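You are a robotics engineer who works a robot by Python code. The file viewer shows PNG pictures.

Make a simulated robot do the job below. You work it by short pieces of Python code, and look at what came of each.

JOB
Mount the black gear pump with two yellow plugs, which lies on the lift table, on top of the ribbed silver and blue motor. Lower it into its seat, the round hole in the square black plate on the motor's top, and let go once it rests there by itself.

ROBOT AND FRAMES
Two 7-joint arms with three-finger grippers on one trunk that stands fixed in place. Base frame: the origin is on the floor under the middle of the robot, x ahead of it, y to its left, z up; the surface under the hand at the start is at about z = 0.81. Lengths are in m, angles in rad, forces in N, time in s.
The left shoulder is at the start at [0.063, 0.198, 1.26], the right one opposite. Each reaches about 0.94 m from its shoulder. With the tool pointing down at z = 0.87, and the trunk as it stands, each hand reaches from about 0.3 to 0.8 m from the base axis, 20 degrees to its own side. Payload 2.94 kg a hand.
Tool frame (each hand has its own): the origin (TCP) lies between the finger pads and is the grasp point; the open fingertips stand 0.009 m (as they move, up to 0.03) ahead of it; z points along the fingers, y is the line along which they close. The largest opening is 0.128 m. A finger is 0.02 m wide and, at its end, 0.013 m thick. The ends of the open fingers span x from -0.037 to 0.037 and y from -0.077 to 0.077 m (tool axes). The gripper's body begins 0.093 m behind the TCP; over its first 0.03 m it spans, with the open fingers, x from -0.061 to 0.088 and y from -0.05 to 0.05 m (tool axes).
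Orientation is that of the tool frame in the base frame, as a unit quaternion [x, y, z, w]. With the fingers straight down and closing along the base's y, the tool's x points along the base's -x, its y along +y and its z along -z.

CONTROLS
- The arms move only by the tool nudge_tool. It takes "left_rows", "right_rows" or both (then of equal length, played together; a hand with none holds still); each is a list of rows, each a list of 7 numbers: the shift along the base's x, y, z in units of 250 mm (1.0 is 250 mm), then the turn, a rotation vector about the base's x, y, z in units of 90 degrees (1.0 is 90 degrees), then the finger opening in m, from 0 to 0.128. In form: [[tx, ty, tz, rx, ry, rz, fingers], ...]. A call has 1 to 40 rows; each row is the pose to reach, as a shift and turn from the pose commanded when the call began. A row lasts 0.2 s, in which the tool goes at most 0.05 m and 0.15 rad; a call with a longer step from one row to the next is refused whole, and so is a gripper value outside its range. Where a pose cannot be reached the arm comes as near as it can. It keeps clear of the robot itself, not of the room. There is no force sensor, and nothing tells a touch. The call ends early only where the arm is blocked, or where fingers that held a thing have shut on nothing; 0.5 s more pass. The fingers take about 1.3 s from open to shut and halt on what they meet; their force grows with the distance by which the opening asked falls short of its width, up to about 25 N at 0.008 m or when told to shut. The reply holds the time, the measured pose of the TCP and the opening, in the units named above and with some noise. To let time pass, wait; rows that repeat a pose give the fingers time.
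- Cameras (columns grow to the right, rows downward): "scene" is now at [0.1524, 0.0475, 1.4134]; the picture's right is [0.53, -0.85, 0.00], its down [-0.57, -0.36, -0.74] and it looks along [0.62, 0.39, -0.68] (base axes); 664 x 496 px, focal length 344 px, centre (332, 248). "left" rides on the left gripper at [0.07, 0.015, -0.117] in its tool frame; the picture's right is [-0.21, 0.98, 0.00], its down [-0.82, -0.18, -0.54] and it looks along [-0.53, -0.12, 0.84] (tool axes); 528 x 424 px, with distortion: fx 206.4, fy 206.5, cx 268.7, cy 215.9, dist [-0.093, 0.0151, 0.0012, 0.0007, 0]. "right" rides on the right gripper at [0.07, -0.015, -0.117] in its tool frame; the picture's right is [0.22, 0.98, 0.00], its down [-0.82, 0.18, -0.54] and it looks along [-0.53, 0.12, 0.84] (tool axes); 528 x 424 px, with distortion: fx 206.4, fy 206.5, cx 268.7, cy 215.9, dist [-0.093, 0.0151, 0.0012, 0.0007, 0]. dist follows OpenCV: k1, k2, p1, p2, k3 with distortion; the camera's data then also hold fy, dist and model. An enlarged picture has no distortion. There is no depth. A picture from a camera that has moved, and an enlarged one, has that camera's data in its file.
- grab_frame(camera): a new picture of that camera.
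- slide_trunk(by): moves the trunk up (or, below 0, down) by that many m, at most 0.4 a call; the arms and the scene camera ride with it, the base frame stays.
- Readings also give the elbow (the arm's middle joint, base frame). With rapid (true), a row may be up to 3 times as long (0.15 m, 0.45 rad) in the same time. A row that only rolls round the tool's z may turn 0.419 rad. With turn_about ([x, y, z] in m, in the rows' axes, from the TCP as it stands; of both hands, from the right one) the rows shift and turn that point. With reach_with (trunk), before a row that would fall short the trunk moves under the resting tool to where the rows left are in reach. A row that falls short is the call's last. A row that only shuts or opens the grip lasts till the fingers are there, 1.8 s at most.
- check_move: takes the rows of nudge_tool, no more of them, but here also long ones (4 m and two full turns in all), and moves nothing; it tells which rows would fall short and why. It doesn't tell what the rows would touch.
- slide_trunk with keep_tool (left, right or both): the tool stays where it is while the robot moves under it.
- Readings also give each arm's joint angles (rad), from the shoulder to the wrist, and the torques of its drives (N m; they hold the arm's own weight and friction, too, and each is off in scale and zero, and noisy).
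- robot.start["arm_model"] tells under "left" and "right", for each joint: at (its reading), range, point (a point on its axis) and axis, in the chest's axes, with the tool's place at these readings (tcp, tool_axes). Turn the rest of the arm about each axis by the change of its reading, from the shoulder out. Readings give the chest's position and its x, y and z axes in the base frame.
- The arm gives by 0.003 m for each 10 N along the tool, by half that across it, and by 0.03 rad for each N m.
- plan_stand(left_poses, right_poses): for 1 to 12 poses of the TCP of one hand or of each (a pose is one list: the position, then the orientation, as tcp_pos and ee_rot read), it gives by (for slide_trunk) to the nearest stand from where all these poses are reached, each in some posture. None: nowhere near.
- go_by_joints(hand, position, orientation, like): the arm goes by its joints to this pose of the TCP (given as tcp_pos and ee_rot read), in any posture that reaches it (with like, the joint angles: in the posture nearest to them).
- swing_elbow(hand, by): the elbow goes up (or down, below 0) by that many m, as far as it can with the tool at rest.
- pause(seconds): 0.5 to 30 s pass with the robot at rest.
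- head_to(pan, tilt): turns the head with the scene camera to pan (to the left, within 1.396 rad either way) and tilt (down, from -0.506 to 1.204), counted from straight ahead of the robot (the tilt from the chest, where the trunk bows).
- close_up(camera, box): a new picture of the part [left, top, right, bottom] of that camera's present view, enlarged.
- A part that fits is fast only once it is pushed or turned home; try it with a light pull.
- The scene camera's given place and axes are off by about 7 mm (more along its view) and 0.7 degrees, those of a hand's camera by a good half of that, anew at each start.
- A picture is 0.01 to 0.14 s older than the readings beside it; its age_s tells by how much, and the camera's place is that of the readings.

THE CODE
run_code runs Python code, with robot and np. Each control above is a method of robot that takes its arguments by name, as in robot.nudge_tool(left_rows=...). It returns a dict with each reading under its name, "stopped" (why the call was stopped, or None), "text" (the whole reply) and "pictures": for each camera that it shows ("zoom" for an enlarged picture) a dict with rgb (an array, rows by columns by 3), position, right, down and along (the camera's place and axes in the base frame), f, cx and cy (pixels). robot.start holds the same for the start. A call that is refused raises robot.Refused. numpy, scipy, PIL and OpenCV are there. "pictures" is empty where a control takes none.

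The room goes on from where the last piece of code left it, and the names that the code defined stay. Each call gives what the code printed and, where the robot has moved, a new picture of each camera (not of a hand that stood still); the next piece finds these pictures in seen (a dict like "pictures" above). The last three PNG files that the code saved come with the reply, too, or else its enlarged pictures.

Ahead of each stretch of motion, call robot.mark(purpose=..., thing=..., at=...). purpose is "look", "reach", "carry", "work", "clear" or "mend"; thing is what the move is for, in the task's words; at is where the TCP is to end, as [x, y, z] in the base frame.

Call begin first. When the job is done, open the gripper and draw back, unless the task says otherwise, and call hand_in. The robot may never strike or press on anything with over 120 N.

Request:
begin()

```text
The code runs in /workdir/runs/start0.
time: 0.0
left_tcp_pos: [0.366, 0.3233, 1.4022]
left_ee_rot: [0.001, 1.0, 0.0, 0.001]
left_opening: 0.128
left_joint angles: [0.456, 2.204, 0.578, 1.73, 2.354, -1.984, 0.632]
left_joint torques: [9.29, 11.3, 7.53, -5.78, -0.27, -0.04, 0.08]
left_elbow: [0.1133, 0.4824, 1.4889]
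right_tcp_pos: [0.4878, 0.0075, 1.4099]
right_ee_rot: [0.001, 1.0, 0.0, 0.0]
right_opening: 0.1279
right_joint angles: [2.581, 0.885, -1.401, 1.395, -0.922, 1.89, -1.96]
right_joint torques: [19.44, 5.45, 8.45, -5.24, 0.06, -0.11, 0.09]
right_elbow: [0.3446, -0.2741, 1.5267]
trunk travel left (down, up): [-0.473, 0.074]
chest position: [0.0358, 0.001, 1.2694]
chest axes: [[0.9316, 0.0, -0.3636], [0.0, 1.0, 0.0], [0.3636, 0.0, 0.9316]]
head pan, tilt: [0.56, 0.745]
at 0 s; pictures: scene, right, left
```

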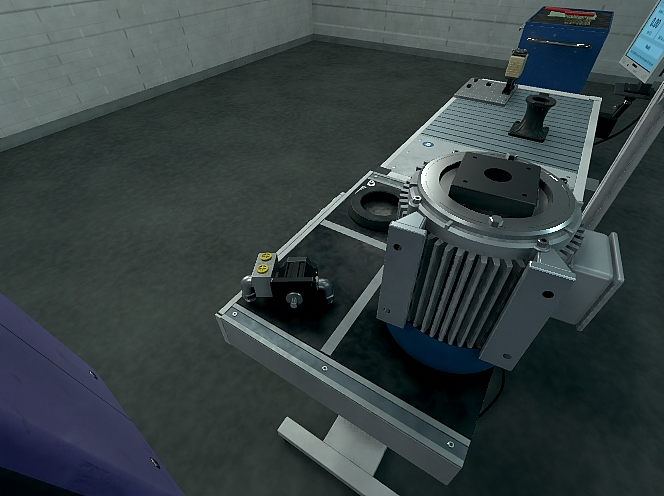

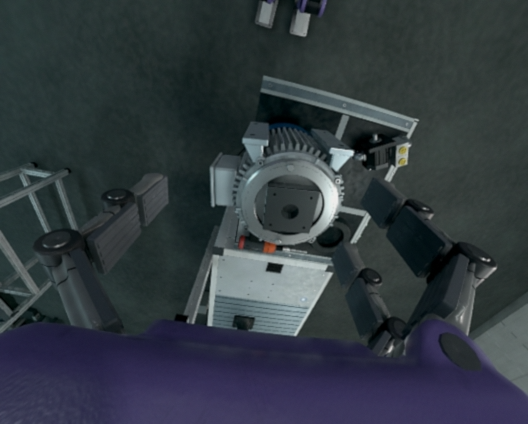

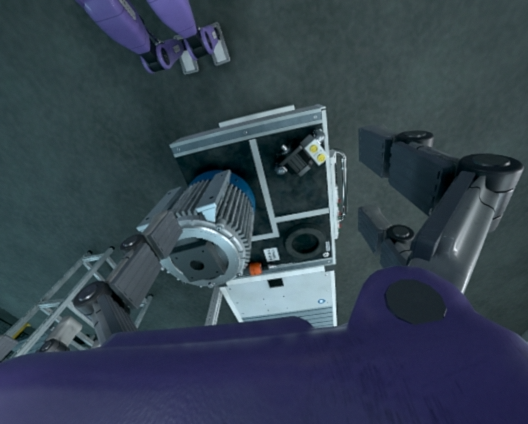

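```python
import json
from PIL import Image
print(robot.start.keys())
for k,v in robot.start['pictures'].items():
    print(k,{a:(b if a!='rgb' else b.shape) for a,b in v.items()})
print(robot.start['arm_model'])
z1=robot.close_up(camera='scene',box=[230,230,350,320])
z2=robot.close_up(camera='scene',box=[420,130,570,242])
z3=robot.close_up(camera='left',box=[262,120,342,184])
print(z1['text'])
for z in (z1,z2,z3):
    print({a:(b if a!='rgb' else b.shape) for a,b in z['pictures']['zoom'].items()})
```

```text
dict_keys(['stopped', 'text', 'time', 'left_tcp_pos', 'left_ee_rot', 'left_opening', 'left_joint angles', 'left_joint torques', 'left_elbow', 'right_tcp_pos', 'right_ee_rot', 'right_opening', 'right_joint angles', 'right_joint torques', 'right_elbow', 'trunk travel left (down, up)', 'chest position', 'chest axes', 'head pan, tilt', 'pictures', 'arm_model'])
scene {'position': array([0.1524, 0.0475, 1.4134]), 'right': array([ 0.5321, -0.8467,  0.    ]), 'down': array([-0.5738, -0.3606, -0.7353]), 'along': array([ 0.6226,  0.3913, -0.6777]), 'f': 343.6, 'cx': 332.0, 'cy': 248.0, 'age_s': 0.023, 'rgb': (496, 664, 3)}
right {'position': array([ 0.4174, -0.0098,  1.5277]), 'right': array([-0.213 ,  0.977 ,  0.0017]), 'down': array([0.8217, 0.1782, 0.5413]), 'along': array([ 0.5286,  0.1166, -0.8408]), 'f': 206.4, 'cx': 268.7, 'cy': 215.9, 'fy': 206.5, 'dist': array([-0.093 ,  0.0151,  0.0012,  0.0007,  0.    ]), 'model': 'radial', 'age_s': 0.042, 'rgb': (424, 528, 3)}
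left {'position': array([0.2958, 0.338 , 1.5185]), 'right': array([2.151e-01, 9.766e-01, 2.000e-04]), 'down': array([ 0.8215, -0.181 ,  0.5407]), 'along': array([ 0.528 , -0.1162, -0.8412]), 'f': 206.4, 'cx': 268.7, 'cy': 215.9, 'fy': 206.5, 'dist': array([-0.093 ,  0.0151,  0.0012,  0.0007,  0.    ]), 'model': 'radial', 'age_s': 0.05, 'rgb': (424, 528, 3)}
{'left': {'at': [0.45466, 2.20418, 0.57788, 1.73014, 2.35393, -1.98461, 0.63198], 'range': [[-1.15192, 2.96706], [-0.40143, 2.56563], [-2.56563, 2.56563], [0.03491, 2.51327], [-2.86234, 2.86234], [-2.00713, 2.00713], [-3.00197, 3.00197]], 'point': [[0.02, 0.1256, 0.0], [0.0295, 0.1979, 0.0021], [0.0138, 0.287, 0.0633], [-0.0064, 0.4819, 0.2292], [0.0501, 0.4469, 0.3193], [0.1739, 0.3233, 0.4663], [0.1939, 0.3233, 0.4151]], 'axis': [[0.0, -0.9553, -0.2955], [0.8984, -0.1298, 0.4196], [0.1437, -0.8159, -0.5601], [0.8384, 0.401, -0.3691], [-0.5419, 0.5407, -0.6434], [-0.5501, -0.807, -0.2149], [-0.3638, -0.0001, 0.9315]], 'slides': [False, False, False, False, False, False, False], 'tcp': [0.2605, 0.3233, 0.2446], 'tool_axes': [[-0.9315, -0.0003, -0.3638], [-0.0003, 1.0, 0.0], [0.3638, 0.0001, -0.9315]]}, 'right': {'at': [2.58082, 0.88418, -1.40115, 1.39522, -0.92223, 1.89054, -1.95948], 'range': [[-1.15192, 2.96706], [-0.40143, 2.56563], [-2.56563, 2.56563], [0.03491, 2.51327], [-2.86234, 2.86234], [-2.00713, 2.00713], [-3.00197, 3.00197]], 'point': [[0.02, -0.1256, 0.0], [0.0315, -0.1868, 0.038], [0.0799, -0.2216, 0.1295], [0.1975, -0.273, 0.3519], [0.2342, -0.1936, 0.4218], [0.2848, 0.007, 0.5188], [0.3048, 0.0071, 0.4675]], 'axis': [[0.0, -0.9553, 0.2955], [0.8469, -0.1571, -0.5081], [0.4436, -0.3182, 0.8379], [-0.8842, -0.0029, 0.4671], [0.2214, 0.8779, 0.4246], [-0.8619, 0.3799, -0.336], [0.3636, 0.0009, -0.9316]],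 'slides': [False, False, False, False, False, False, False], 'tcp': [0.3713, 0.0072, 0.2971], 'tool_axes': [[-0.9316, 0.0011, -0.3636], [0.0007, 1.0, 0.0012], [0.3636, 0.0009, -0.9316]]}}
5.51 times; it has an f, cx and cy of its own
{'position': array([0.1524, 0.0475, 1.4134]), 'right': array([ 0.5321, -0.8467,  0.    ]), 'down': array([-0.5738, -0.3606, -0.7353]), 'along': array([ 0.6226,  0.3913, -0.6777]), 'f': 1893.4, 'cx': 563.5, 'cy': 99.2, 'age_s': 0.023, 'rgb': (496, 664, 3)}
{'position': array([0.1524, 0.0475, 1.4134]), 'right': array([ 0.5321, -0.8467,  0.    ]), 'down': array([-0.5738, -0.3606, -0.7353]), 'along': array([ 0.6226,  0.3913, -0.6777]), 'f': 1520.8, 'cx': -389.5, 'cy': 522.5, 'age_s': 0.023, 'rgb': (496, 664, 3)}
{'position': array([0.2958, 0.338 , 1.5185]), 'right': array([2.151e-01, 9.766e-01, 2.000e-04]), 'down': array([ 0.8215, -0.181 ,  0.5407]), 'along': array([ 0.528 , -0.1162, -0.8412]), 'f': 1305.5, 'cx': 46.3, 'cy': 627.3, 'age_s': 0.05, 'rgb': (425, 528, 3)}
at 0 s; pictures: 002_zoom.png, 003_zoom.png, 004_zoom.png
```

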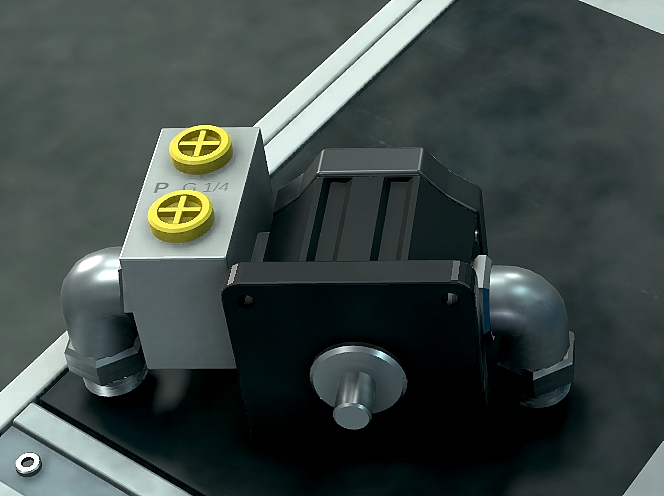

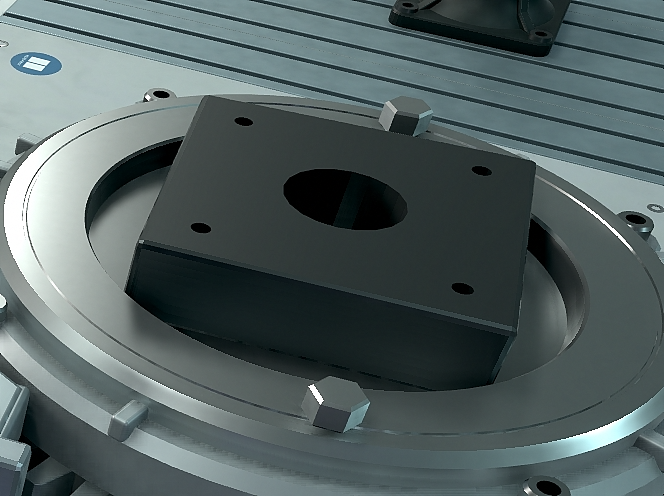

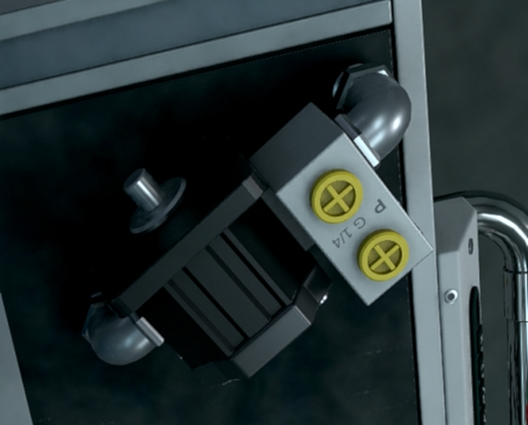

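```python
import cv2
P={}
P['s_pump']=z1['pictures']['zoom'];P['s_seat']=z2['pictures']['zoom'];P['l_pump']=z3['pictures']['zoom']
def zoom(cam,box,name):
    z=robot.close_up(camera=cam,box=box)['pictures']['zoom'];P[name]=z;return z
def show(name,gamma=0.55,scale=2,fn=None):
    p=P[name] if isinstance(name,str) else name
    im=(255*(p['rgb']/255.)**gamma).astype(np.uint8)
    im=cv2.resize(im,None,fx=scale,fy=scale,interpolation=cv2.INTER_CUBIC)
    Image.fromarray(im).save(fn or name+'.png')
zoom('right',[345,123,425,187],'r_pump')
zoom('right',[250,172,338,242],'r_seat')
zoom('left',[160,232,240,296],'l_seat')
show('r_pump');show('l_pump');show('s_pump')
```

```text
at 0 s; pictures: r_pump.png, l_pump.png, s_pump.png
```

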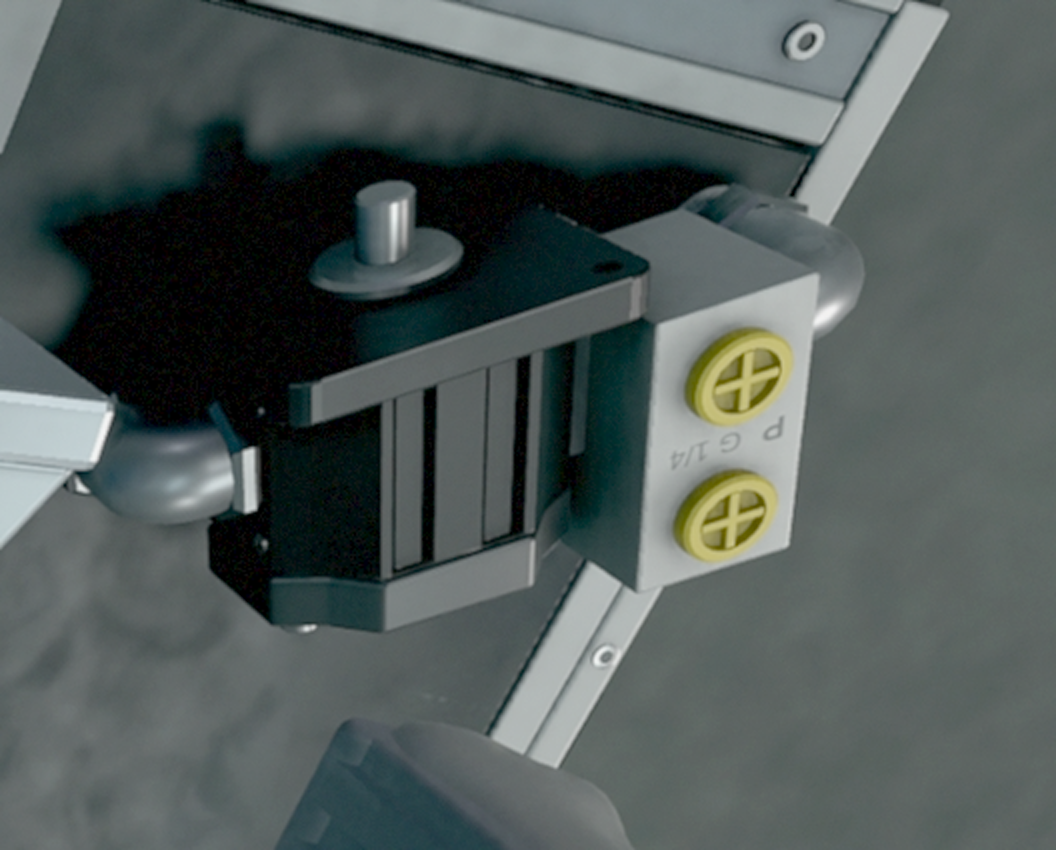

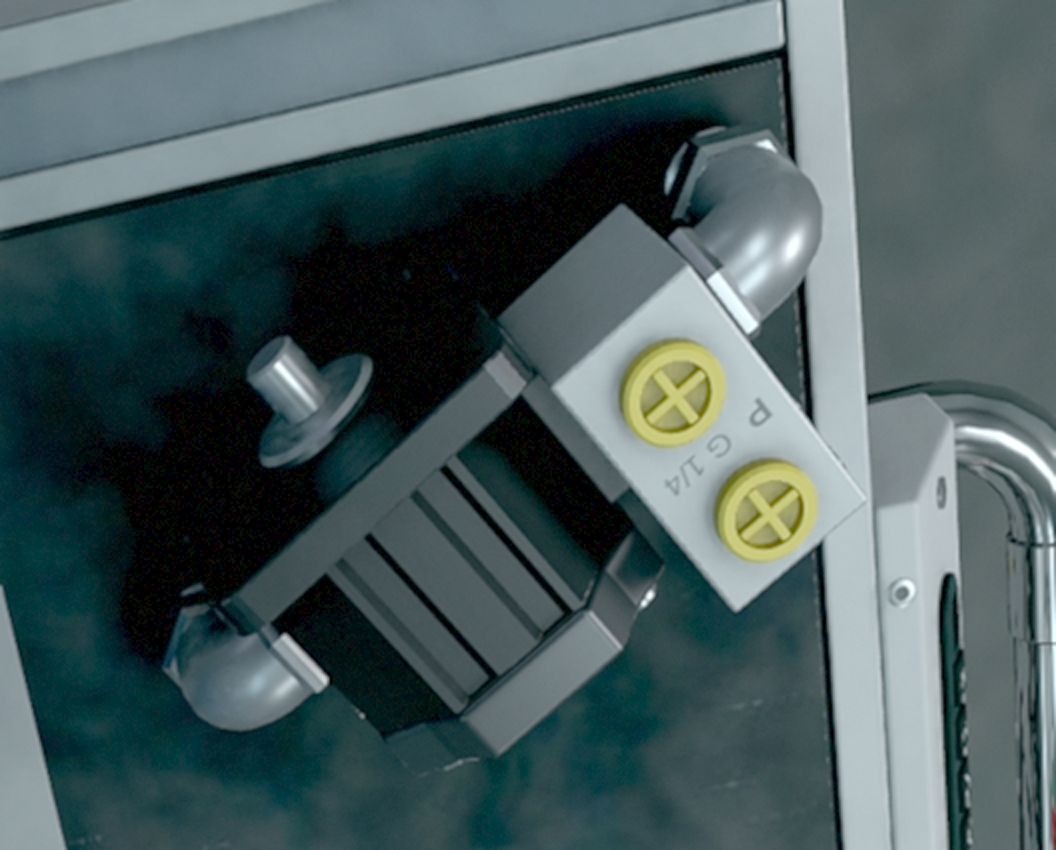

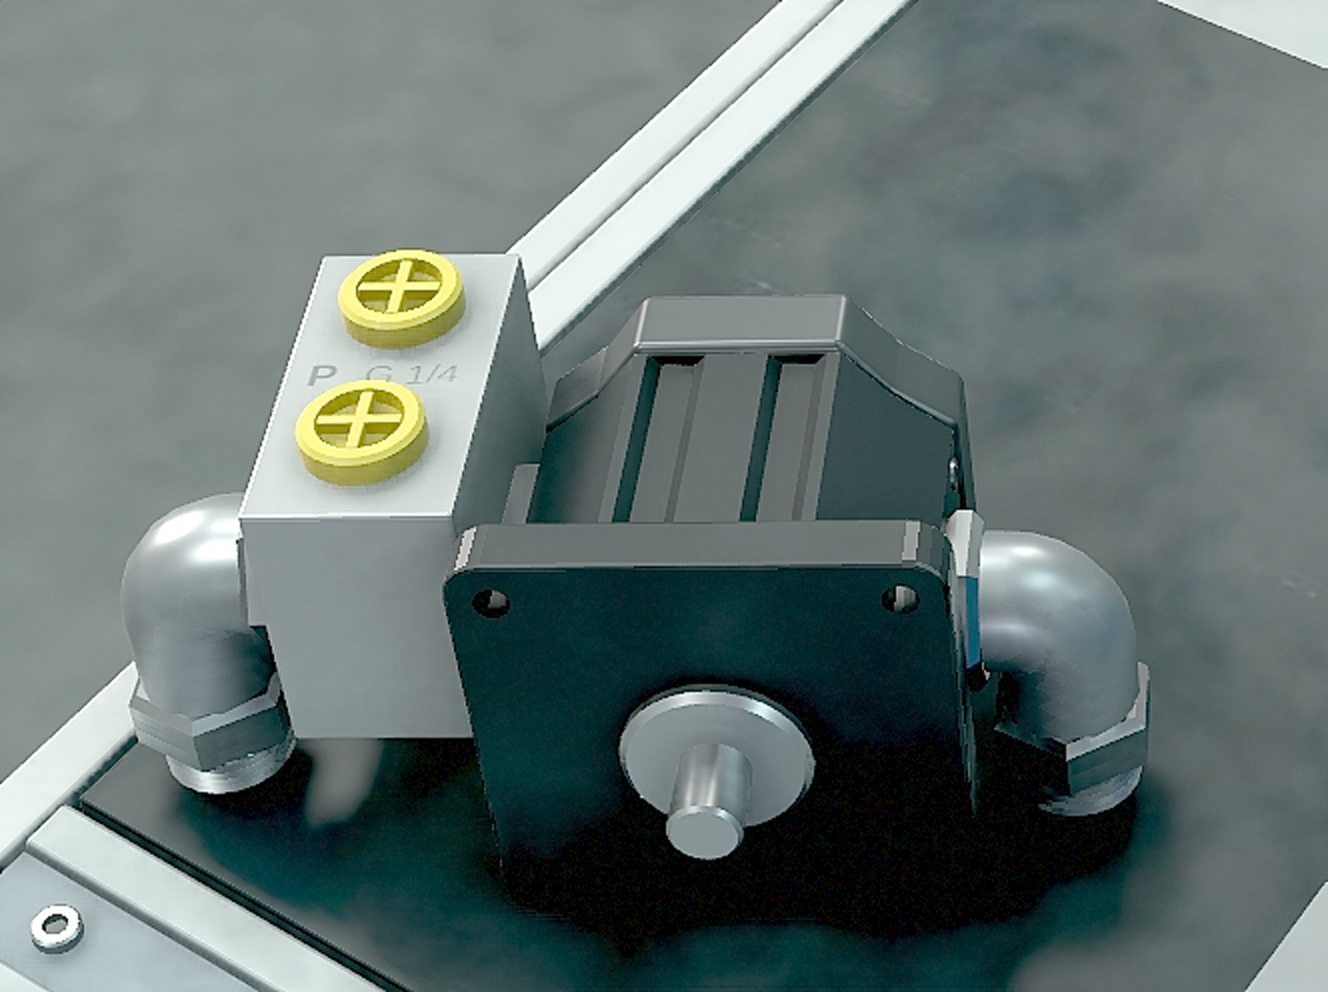

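```python
show('r_seat');show('l_seat');show('s_seat')
```

```text
at 0 s; pictures: r_seat.png, l_seat.png, s_seat.png
```

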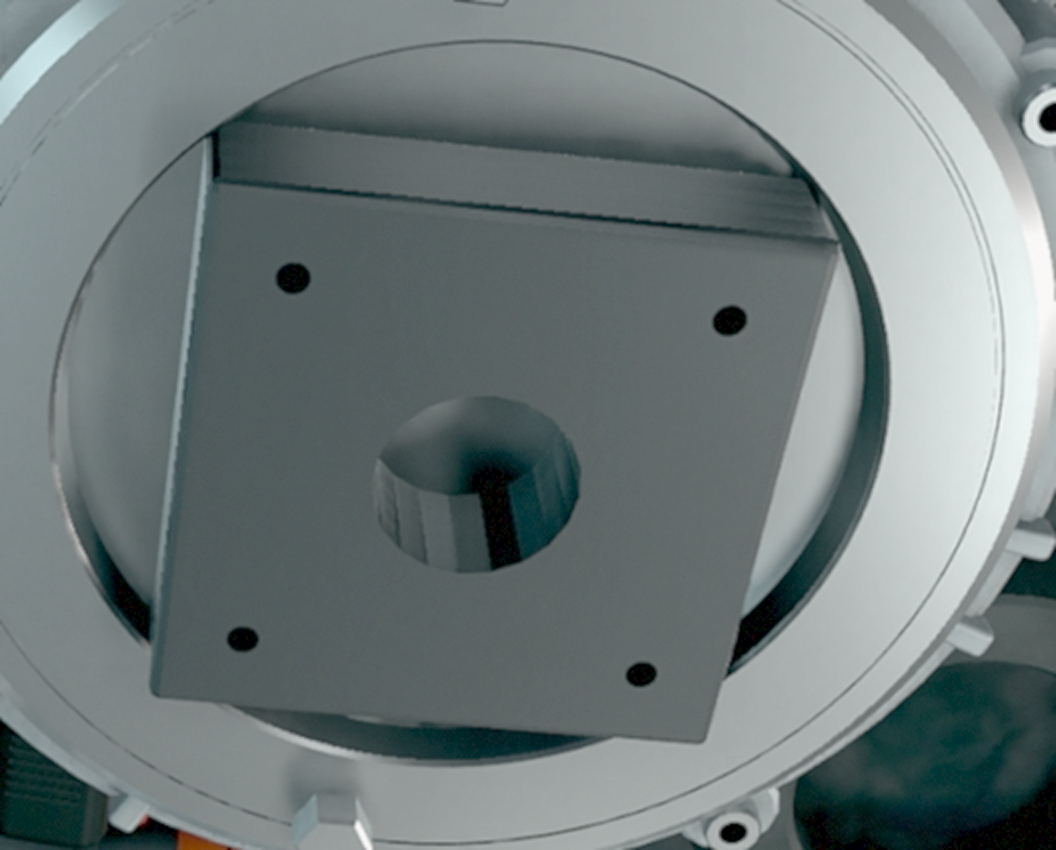

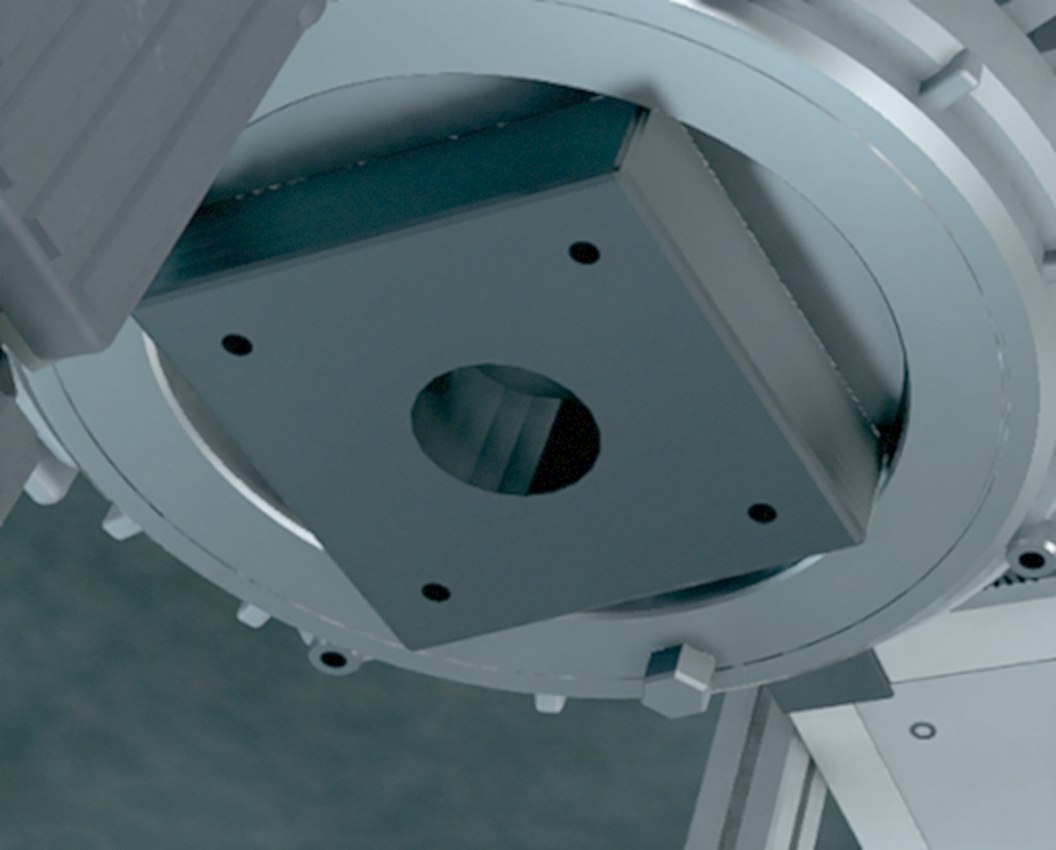

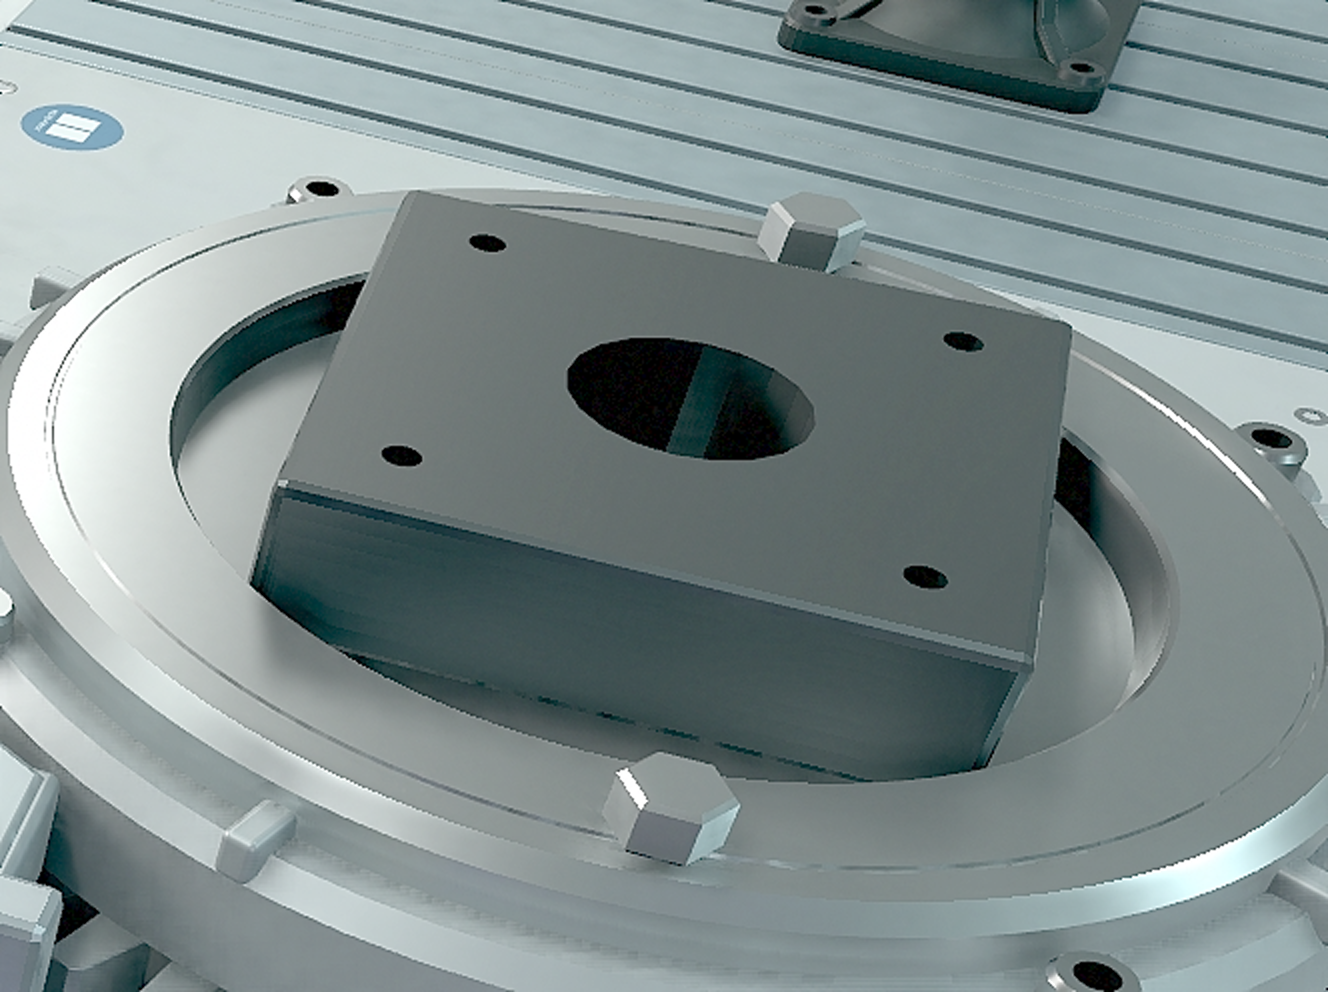

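```python
from scipy.spatial.transform import Rotation as Rot
from scipy.optimize import least_squares
np.set_printoptions(precision=4,suppress=True,linewidth=160)
def camR(p):
    M=np.array([p['right'],p['down'],p['along']]).T
    U,_,Vt=np.linalg.svd(M);return U@Vt
def cam(p,corr=None):
    R=camR(p);c=np.array(p['position'],float)
    if corr is not None:
        c=c+R@corr[:3];R=R@Rot.from_rotvec(corr[3:]).as_matrix()
    return c,R
def proj(p,X,corr=None):
    c,R=cam(p,corr);x=(np.atleast_2d(X)-c)@R
    return np.c_[p['f']*x[:,0]/x[:,2]+p['cx'],p['f']*x[:,1]/x[:,2]+p['cy']]
def ray(p,uv,corr=None):
    c,R=cam(p,corr);d=R@np.array([(uv[0]-p['cx'])/p['f'],(uv[1]-p['cy'])/p['f'],1]);return c,d/np.linalg.norm(d)
def tri(ob,C=None):
    A=np.zeros((3,3));b=np.zeros(3)
    for n,uv in ob.items():
        c,d=ray(P[n],np.array(uv)/2,None if C is None else C[n[0]]);M=np.eye(3)-np.outer(d,d);A+=M;b+=M@c
    return np.linalg.solve(A,b)
obs={
'h_nl':{'s_seat':(401,456),'r_seat':(729,321),'l_seat':(584,252)},
'h_nr':{'s_seat':(925,577),'r_seat':(293,278),'l_seat':(237,344)},
'h_fl':{'s_seat':(487,243),'r_seat':(641,674),'l_seat':(762,513)},
'h_fr':{'s_seat':(963,341),'r_seat':(242,639),'l_seat':(435,592)},
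'eye_fl':{'s_seat':(321,188),'r_seat':(733,832),'l_seat':(1031,560)},
'eye_fr':{'s_seat':(1271,438),'l_seat':(334,659)},
'plug_n':{'s_pump':(360,419),'l_pump':(674,394),'r_pump':(743,379)},
'plug_f':{'s_pump':(401,286),'l_pump':(768,513),'r_pump':(730,519)},
'b_no':{'s_pump':(240,519),'l_pump':(688,265),'r_pump':(818,274)},
'b_ni':{'s_pump':(451,516),'l_pump':(552,386),'r_pump':(657,324)},
'b_fo':{'s_pump':(324,257),'l_pump':(865,499),'r_pump':(789,546)},
'b_fi':{'s_pump':(519,255),'l_pump':(737,611),'r_pump':(639,590)},
'tip':{'s_pump':(704,834),'l_pump':(269,358),'r_pump':(386,192)},
'rivet':{'s_pump':(56,926),'r_pump':(805,41)},
'b_nob':{'s_pump':(296,737),'l_pump':(622,204),'r_pump':(682,209)},
}
def BA(obs):
    names=list(obs);X0=np.array([tri(obs[n]) for n in names])
    def res(v):
        C={k:v[6*i:6*i+6] for i,k in enumerate('slr')};X=v[18:].reshape(-1,3);r=[]
        for n,x in zip(names,X):
            for im,uv in obs[n].items():
                r+=list((proj(P[im],x,C[im[0]])[0]-np.array(uv)/2)/0.7)
        r+=list(C['s']/np.array([.004,.004,.006,.007,.007,.007]))
        for k in 'lr': r+=list(C[k]/np.array([.0022,.0022,.0035,.004,.004,.004]))
        return np.array(r)
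    s=least_squares(res,np.r_[np.zeros(18),X0.ravel()],x_scale=0.001)
    C={k:s.x[6*i:6*i+6] for i,k in enumerate('slr')}
    print('cost',s.cost,np.abs(s.fun).max());print(C)
    return C,dict(zip(names,s.x[18:].reshape(-1,3))),dict(zip(names,X0))
C,X,X0=BA(obs)
for n in X: print(n,X[n],X0[n])
```

```text
cost 11.701986103323708 1.4546136149397983
{'s': array([-0.0021,  0.0001,  0.    , -0.0053, -0.0095, -0.0018]), 'l': array([ 0.0006,  0.0018,  0.0004, -0.0018, -0.0019, -0.    ]), 'r': array([-0.0005, -0.0017, -0.0002, -0.0013,  0.0004, -0.0006])}
h_nl [0.5871 0.115  1.1608] [0.5873 0.1132 1.1621]
h_nr [0.5948 0.0411 1.161 ] [0.5948 0.0395 1.1623]
h_fl [0.6607 0.1228 1.1609] [0.6608 0.1208 1.1624]
h_fr [0.6684 0.0489 1.1612] [0.6683 0.0471 1.1626]
eye_fl [0.7095 0.1615 1.1391] [0.7096 0.1592 1.1407]
eye_fr [ 0.7072 -0.0004  1.139 ] [ 0.7103 -0.0048  1.138 ]
plug_n [0.4831 0.4339 0.9041] [0.4841 0.431  0.9078]
plug_f [0.5167 0.4535 0.9008] [0.5176 0.4504 0.9047]
b_no [0.4565 0.4409 0.8978] [0.4576 0.4381 0.9018]
b_ni [0.4761 0.407  0.9002] [0.4771 0.4044 0.9039]
b_fo [0.5209 0.4783 0.893 ] [0.5218 0.475  0.8972]
b_fi [0.5411 0.4452 0.8941] [0.5418 0.4422 0.898 ]
tip [0.4649 0.3443 0.8624] [0.4659 0.3422 0.8661]
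rivet [0.4087 0.4638 0.8117] [0.4099 0.4489 0.8316]
b_nob [0.453  0.4357 0.8417] [0.4542 0.4328 0.8462]
at 0 s; pictures: none, as the robot has not moved
```

```python
ex=(X['b_fo']-X['b_no']+X['b_fi']-X['b_ni'])/2; print(np.linalg.norm(ex));ex/=np.linalg.norm(ex)
ey=(X['b_no']-X['b_ni']+X['b_fo']-X['b_fi'])/2; print(np.linalg.norm(ey));ey/=np.linalg.norm(ey)
ez=X['b_no']-X['b_nob'];print(np.linalg.norm(ez));ez/=np.linalg.norm(ez)
print(ex,ey,ez,ex@ey,ex@ez,ey@ez)
def avgzoom(cam_,box,name,n=8):
    ims=[]
    for i in range(n):
        z=robot.close_up(camera=cam_,box=box)['pictures']['zoom'];ims.append(z['rgb'].astype(float))
    z=dict(z);z['rgb']=np.mean(ims,0);P[name]=z;return z
avgzoom('scene',[230,230,350,320],'s_pump')
avgzoom('left',[262,120,342,184],'l_pump')
avgzoom('right',[345,123,425,187],'r_pump')
show('s_pump',0.4);show('l_pump',0.4);show('r_pump',0.4)
```

```text
0.07514302271039183
0.03900069667529597
0.056478778424653125
[ 0.8612  0.5031 -0.0726] [-0.5104  0.8588 -0.0438] [0.061  0.0924 0.9939] -0.004264825941435483 0.026811855581341804 0.004726145771788699
at 0 s; pictures: s_pump.png, l_pump.png, r_pump.png
```

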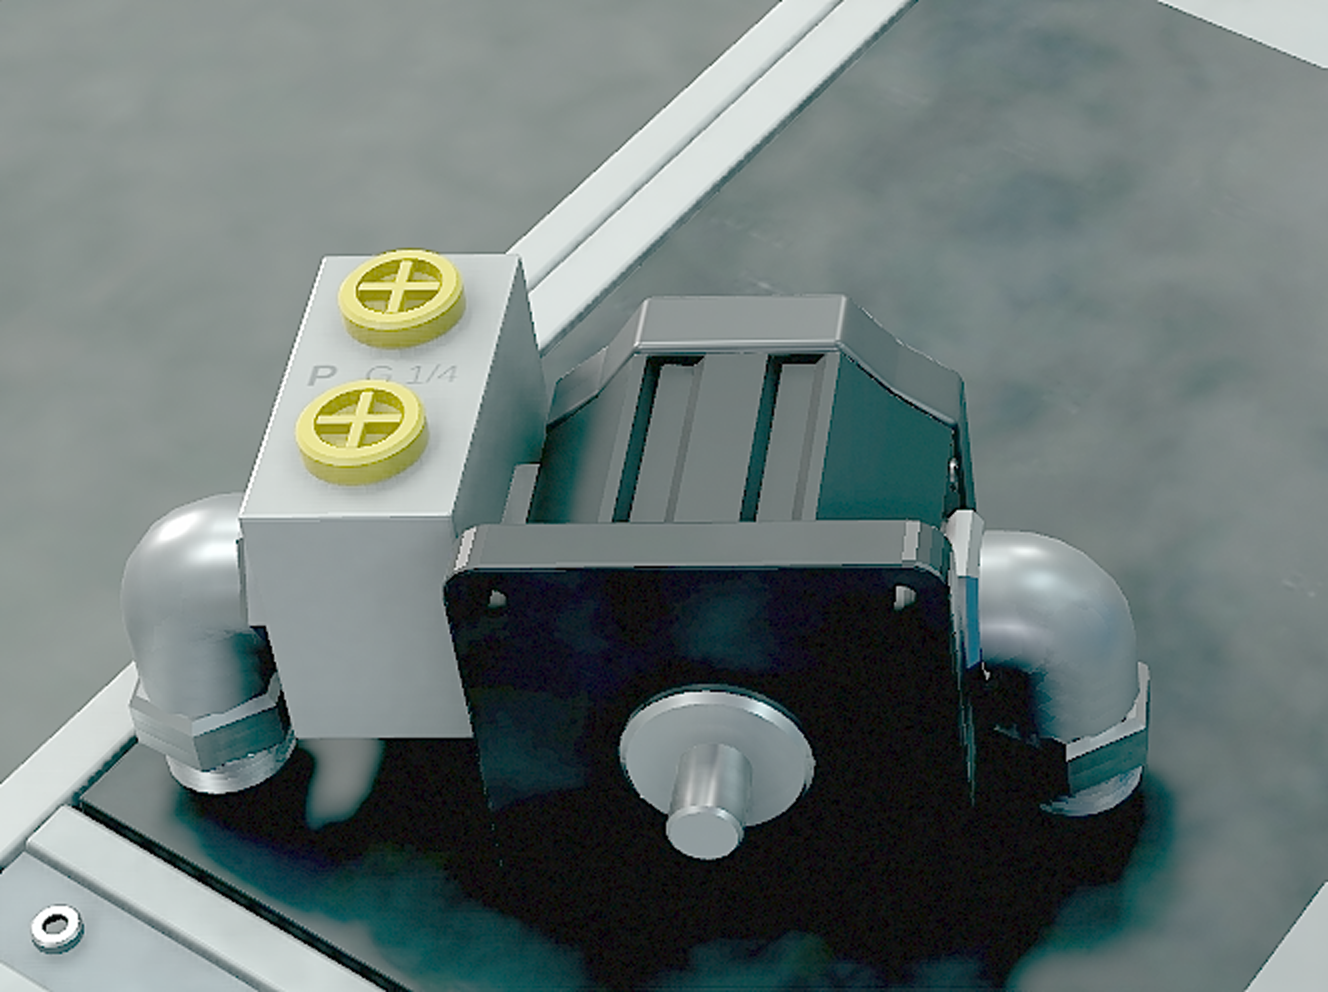

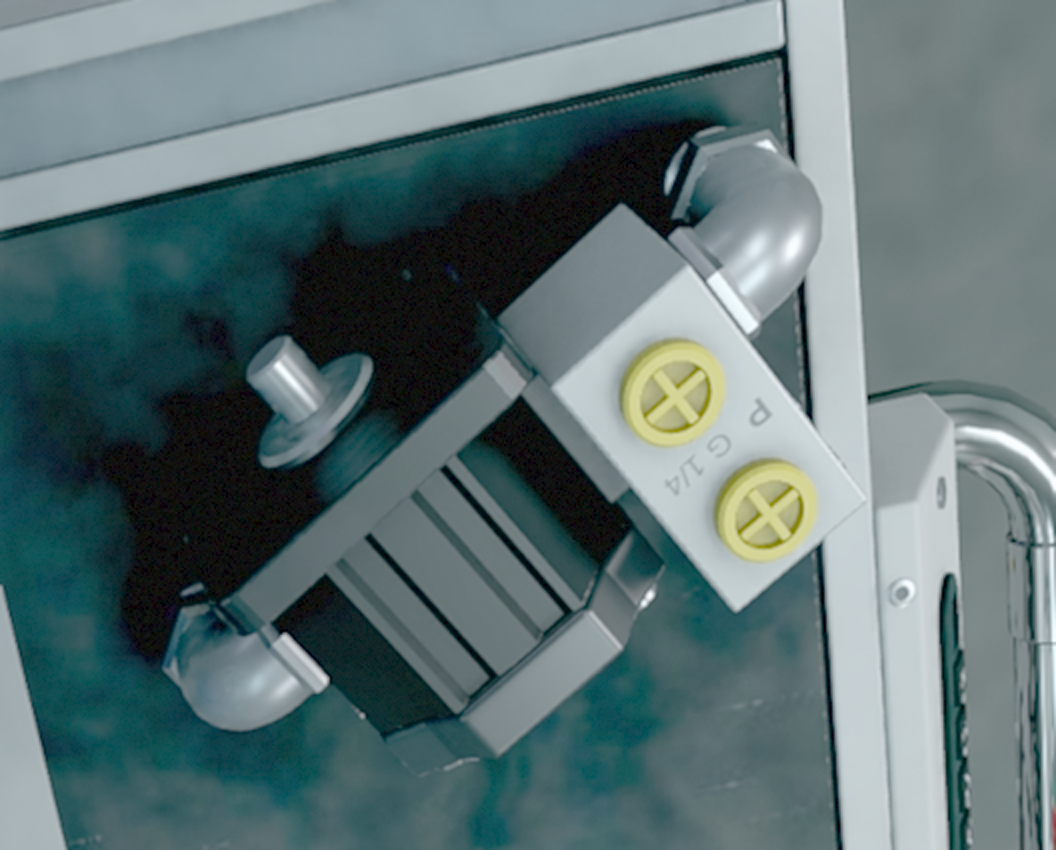

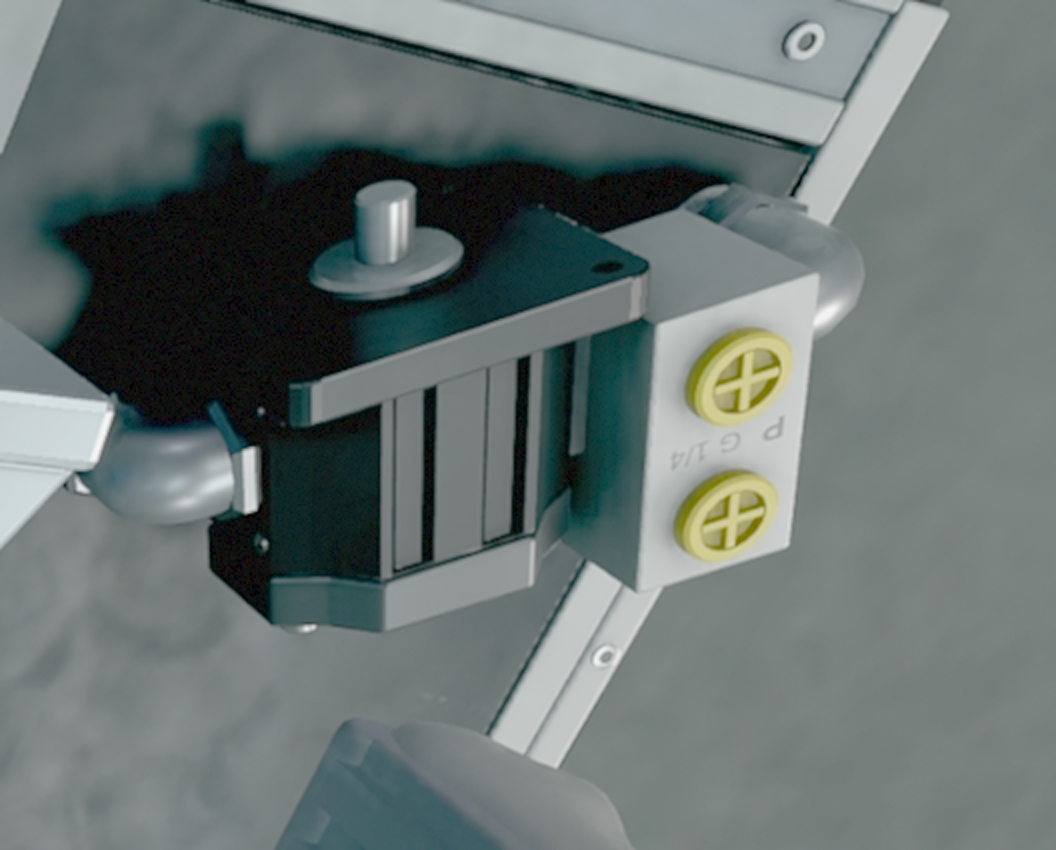

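```python
more={
'fh_l':{'s_pump':(491,602),'r_pump':(607,267)},
'cov_fl':{'s_pump':(637,347),'l_pump':(588,611),'r_pump':(533,537)},
'cov_fr':{'s_pump':(839,346),'l_pump':(464,716),'r_pump':(386,583)},
'cov_bl':{'s_pump':(648,296),'l_pump':(620,650),'r_pump':(532,585)},
'cov_br':{'s_pump':(844,295),'l_pump':(497,756),'r_pump':(385,631)},
'fl_fl':{'s_pump':(470,568),'l_pump':(484,366),'r_pump':(629,281)},
'fl_bl':{'s_pump':(480,525),'l_pump':(512,398),'r_pump':(629,320)},
'fl_fr':{'s_pump':(917,564),'l_pump':(238,594),'r_pump':(311,383)},
'fl_br':{'s_pump':(920,521),'l_pump':(265,626),'r_pump':(311,424)},
'spig':{'s_pump':(717,760),'l_pump':(314,408),'r_pump':(386,260)},
'elbR':{'s_pump':(1040,585),'l_pump':(260,680),'r_pump':(170,475)},
'elbL':{'s_pump':(200,555),'l_pump':(765,240)},
}
for n in more: X[n]=tri(more[n],C)
a=ex; s=ey-(ey@a)*a;s/=np.linalg.norm(s);u=np.cross(a,s)
Rp=np.array([a,s,u]).T
for n in X:
    if n[:2] not in('h_','ey'): print(n,((X[n]-X['tip'])@Rp*1000).round(1),X[n])
```

```text
plug_n [57.8 66.  48.9] [0.4831 0.4339 0.9041]
plug_f [96.8 66.  48.5] [0.5167 0.4535 0.9008]
b_no [38.8 85.9 42.2] [0.4565 0.4409 0.8978]
b_ni [38.4 46.6 42.8] [0.4761 0.407  0.9002]
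b_fo [113.4  85.6  42.8] [0.5209 0.4783 0.893 ]
b_fi [114.1  46.9  42.2] [0.5411 0.4452 0.8941]
tip [0. 0. 0.] [0.4649 0.3443 0.8624]
rivet [ 15.5 133.6 -43.9] [0.4087 0.4638 0.8117]
b_nob [ 37.3  85.6 -14.3] [0.453  0.4357 0.8417]
fh_l [22.  37.  36.8] [0.4666 0.39   0.8959]
cov_fl [89.9 20.1 38.7] [0.5337 0.4098 0.8935]
cov_fr [ 89.7 -19.   38.9] [0.5533 0.376  0.8955]
cov_bl [103.4  19.7  40. ] [0.5455 0.4163 0.8939]
cov_br [103.7 -19.3  39.8] [0.5656 0.3829 0.8954]
fl_fl [23.3 38.7 44.3] [0.4671 0.3927 0.9032]
fl_bl [33.3 38.8 45.2] [0.4758 0.3979 0.9033]
fl_fr [ 24.7 -39.3  42.7] [0.5078 0.3261 0.9049]
fl_br [ 35.3 -39.5  43.2] [0.517  0.3313 0.9047]
spig [17.5 -0.1  0.4] [0.48   0.3531 0.8616]
elbR [ 61.5 -57.1  -0.5] [0.5468 0.326  0.8599]
elbL [ 58.  103.9  14. ] [0.4628 0.464  0.8676]
at 0 s; pictures: none, as the robot has not moved
```

```python
zoom('right',[20,150,200,340],'r_thumb');zoom('left',[340,110,528,340],'l_fing');zoom('right',[320,165,510,365],'r_fing');zoom('left',[50,190,210,350],'l_thumb')
show('r_thumb',0.6);show('l_thumb',0.6);show('l_fing',0.6)
def onplane(n,uv,p0,nrm,corr='auto'):
    c,d=ray(P[n],np.array(uv)/2,C[n[0]] if isinstance(corr,str) else corr);nrm=np.array(nrm,float)
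    return c+d*((np.array(p0)-c)@nrm)/(d@nrm)
seat=np.mean([X[k] for k in ('h_nl','h_nr','h_fl','h_fr')],0);print(seat)
px=X['h_fl']-X['h_nl']+X['h_fr']-X['h_nr'];py=X['h_fl']-X['h_fr']+X['h_nl']-X['h_nr']
yaw_seat=(np.arctan2(px[1],px[0])+np.arctan2(-py[0],py[1]))/2;print(np.degrees(yaw_seat))
Rs=Rot.from_euler('z',yaw_seat).as_matrix()
for n,uv in [('r_seat',(208,180)),('r_seat',(840,240)),('r_seat',(706,744)),('r_seat',(150,695)),('r_seat',(373,480)),('r_seat',(581,485)),('r_seat',(485,395)),('r_seat',(468,573)),('s_seat',(410,190)),('s_seat',(275,486)),('s_seat',(567,382)),('s_seat',(816,416))]:
    print(n,uv,((onplane(n,uv,seat,[0,0,1])-seat)@Rs*1000).round(1))
# ring's inner edge: fit height and radius
pts=[('r_seat',(500,40)),('r_seat',(50,430)),('r_seat',(889,400)),('r_seat',(430,764)),('l_seat',(440,73)),('l_seat',(908,390)),('s_seat',(170,430)),('s_seat',(850,783)),('s_seat',(1180,600)),('s_seat',(300,296))]
def rr(v): return [np.linalg.norm((onplane(n,uv,[0,0,v[0]],[0,0,1])-seat)[:2])-v[1] for n,uv in pts]
r_=least_squares(rr,[1.14,0.08]);print(r_.x,r_.fun)
```

```text
[0.6277 0.082  1.161 ]
5.977351759780781
r_seat (208, 180) [-53.2 -53.1   0. ]
r_seat (840, 240) [-53.9  51.9   0. ]
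r_seat (706, 744) [51.7 52.7  0. ]
r_seat (150, 695) [ 51.7 -52.6   0. ]
r_seat (373, 480) [  0.7 -18.2   0. ]
r_seat (581, 485) [-2.3 18.4  0. ]
r_seat (485, 395) [-18.4  -1.5   0. ]
r_seat (468, 573) [18.3  1.7  0. ]
s_seat (410, 190) [50.5 52.4  0. ]
s_seat (275, 486) [-54.3  52.5   0. ]
s_seat (567, 382) [-3.7 17.9  0. ]
s_seat (816, 416) [  2.8 -18.4   0. ]
[1.1435 0.0758] [ 0.      0.0001  0.0002 -0.     -0.0003 -0.0002  0.0001 -0.0001  0.0007 -0.0006]
at 0 s; pictures: r_thumb.png, l_thumb.png, l_fing.png
```

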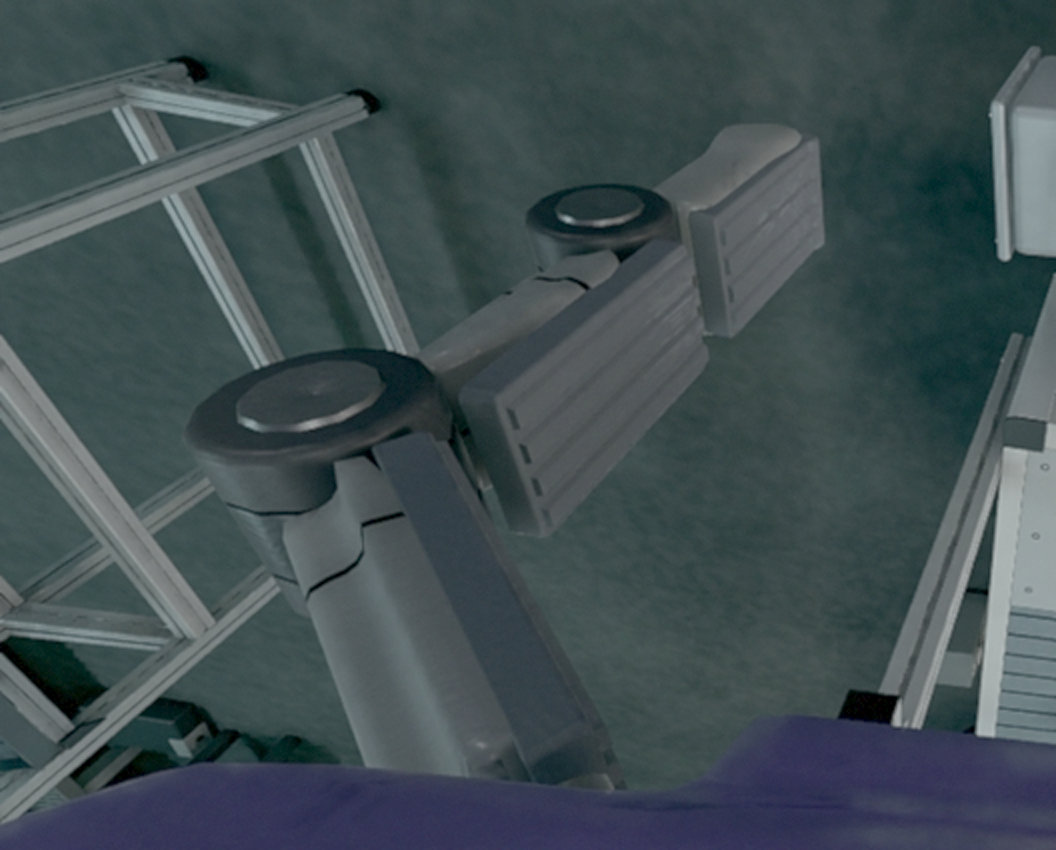

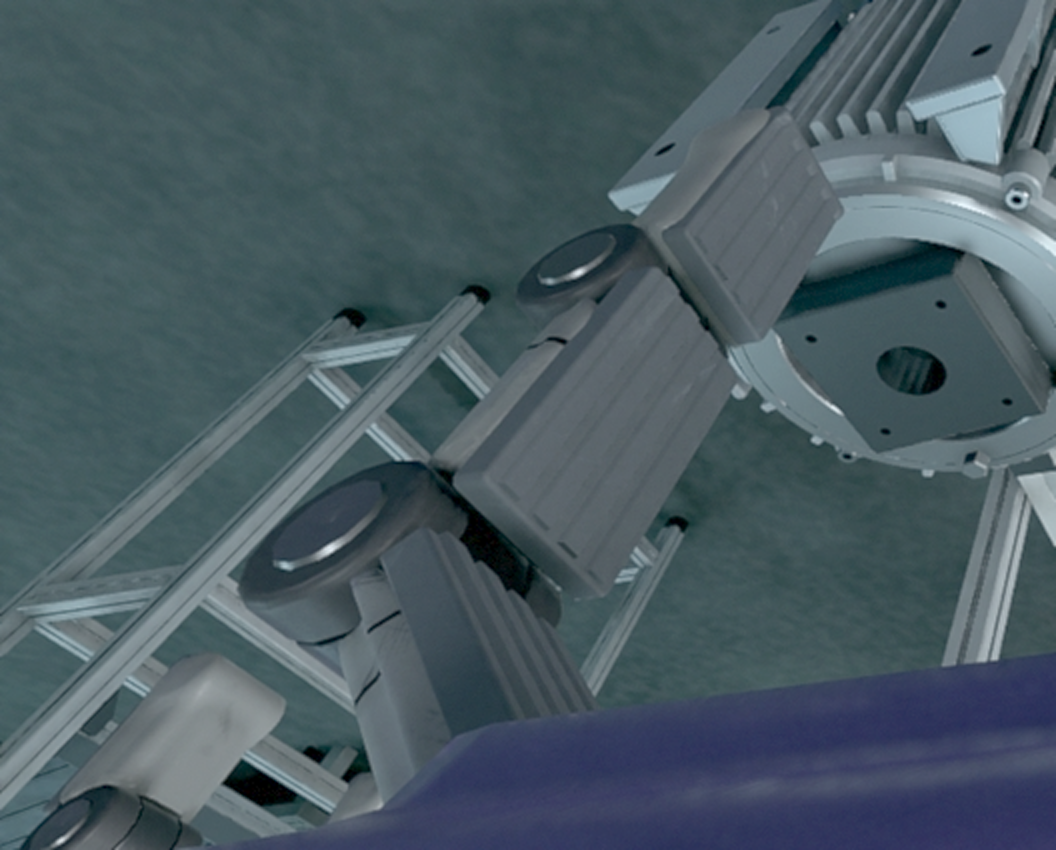

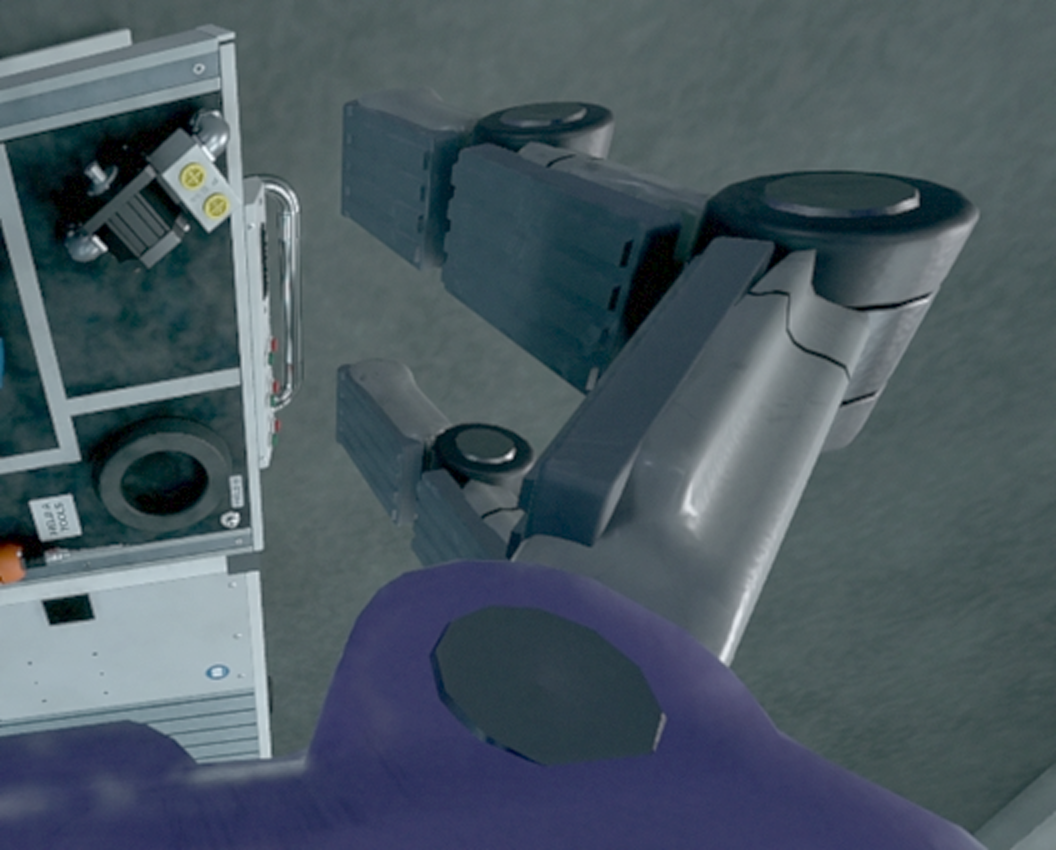

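```python
st=robot.start
def T_of(r,h): return np.array(r[h+'_tcp_pos']),Rot.from_quat(r[h+'_ee_rot']).as_matrix()
def tray(n,uv):
    h={'l':'left','r':'right'}[n[0]];t,R=T_of(st,h);c,d=ray(P[n],np.array(uv)/2,C[n[0]]);return (c-t)@R,d@R
def ttri(ob):
    A=np.zeros((3,3));b=np.zeros(3)
    for n,uv in ob.items():
        c,d=tray(n,uv);M=np.eye(3)-np.outer(d,d);A+=M;b+=M@c
    return np.linalg.solve(A,b)
def tpl(n,uv,ax,val):
    c,d=tray(n,uv);return c+d*(val-c[ax])/d[ax]
for nm,ob in {'tip+':{'r_thumb':(818,140),'l_thumb':(788,113)},'tip-':{'r_thumb':(824,245),'l_thumb':(844,208)},
 'dpad+':{'r_thumb':(715,214),'l_thumb':(680,232)},'dpad-':{'r_thumb':(731,335),'l_thumb':(761,340)},
 'mpad+':{'r_thumb':(497,396),'l_thumb':(480,475)},'mpad-':{'r_thumb':(548,535),'l_thumb':(605,596)},
 'k1':{'r_thumb':(598,205),'l_thumb':(575,256)},'k2':{'r_thumb':(311,393),'l_thumb':(328,521)}}.items():
    print(nm,(ttri(ob)*1000).round(1),[(tpl(n,uv,1,-0.064)*1000).round(1) for n,uv in ob.items()])
for uv in [(187,430),(450,400),(526,220),(675,212)]: print(uv,(tpl('r_thumb',uv,0,0.010)*1000).round(1))
for uv in [(344,103),(342,214),(430,136),(418,266),(338,368),(336,440),(398,522),(645,215),(588,392)]: print(uv,(tpl('l_fing',uv,1,0.064)*1000).round(1))
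zoom('left',[240,90,370,270],'l_tab');zoom('scene',[190,150,430,400],'s_tab')
show('r_fing',0.6);show('l_tab',0.7);show('s_tab',0.7)
```

```text
tip+ [  5.6 -75.   14.3] [array([ 18.3, -64. , -11.3]), array([ 13.4, -64. ,  -1.7])]
tip- [-13.9 -74.1  13. ] [array([  1.1, -64. , -11.2]), array([ -4.1, -64. ,  -1.1])]
dpad+ [  6.8 -76.1 -17. ] [array([ 20.4, -64. , -37.9]), array([ 15. , -64. , -30.3])]
dpad- [-15.5 -77.  -15.2] [array([  3.7, -64. , -38.1]), array([ -3.4, -64. , -29.4])]
mpad+ [  6.2 -77.4 -55.2] [array([ 20.8, -64. , -69.5]), array([ 15.4, -64. , -63.9])]
mpad- [-15.7 -77.8 -54.6] [array([  4.4, -64. , -69.3]), array([ -3.1, -64. , -63.7])]
k1 [  7.3 -89.3 -20. ] [array([ 30.1, -64. , -54.8]), array([ 22.4, -64. , -43.3])]
k2 [  7.3 -90.1 -59.3] [array([ 30.6, -64. , -80.5]), array([ 22.6, -64. , -73.4])]
(187, 430) [ 10. -91. -68.]
(450, 400) [ 10.  -76.8 -60.7]
(526, 220) [ 10.  -90.5 -30.8]
(675, 212) [ 10.  -77.6 -23.2]
(344, 103) [36.2 64.  14.8]
(342, 214) [15.  64.  14.5]
(430, 136) [ 36.9  64.  -17.7]
(418, 266) [ 16.8  64.  -17.6]
(338, 368) [-22.   64.   14.7]
(336, 440) [-43.4  64.   14.9]
(398, 522) [-38.7  64.  -18.9]
(645, 215) [ 38.2  64.  -57.6]
(588, 392) [ 17.9  64.  -56.6]
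at 0 s; pictures: r_fing.png, l_tab.png, s_tab.png
```

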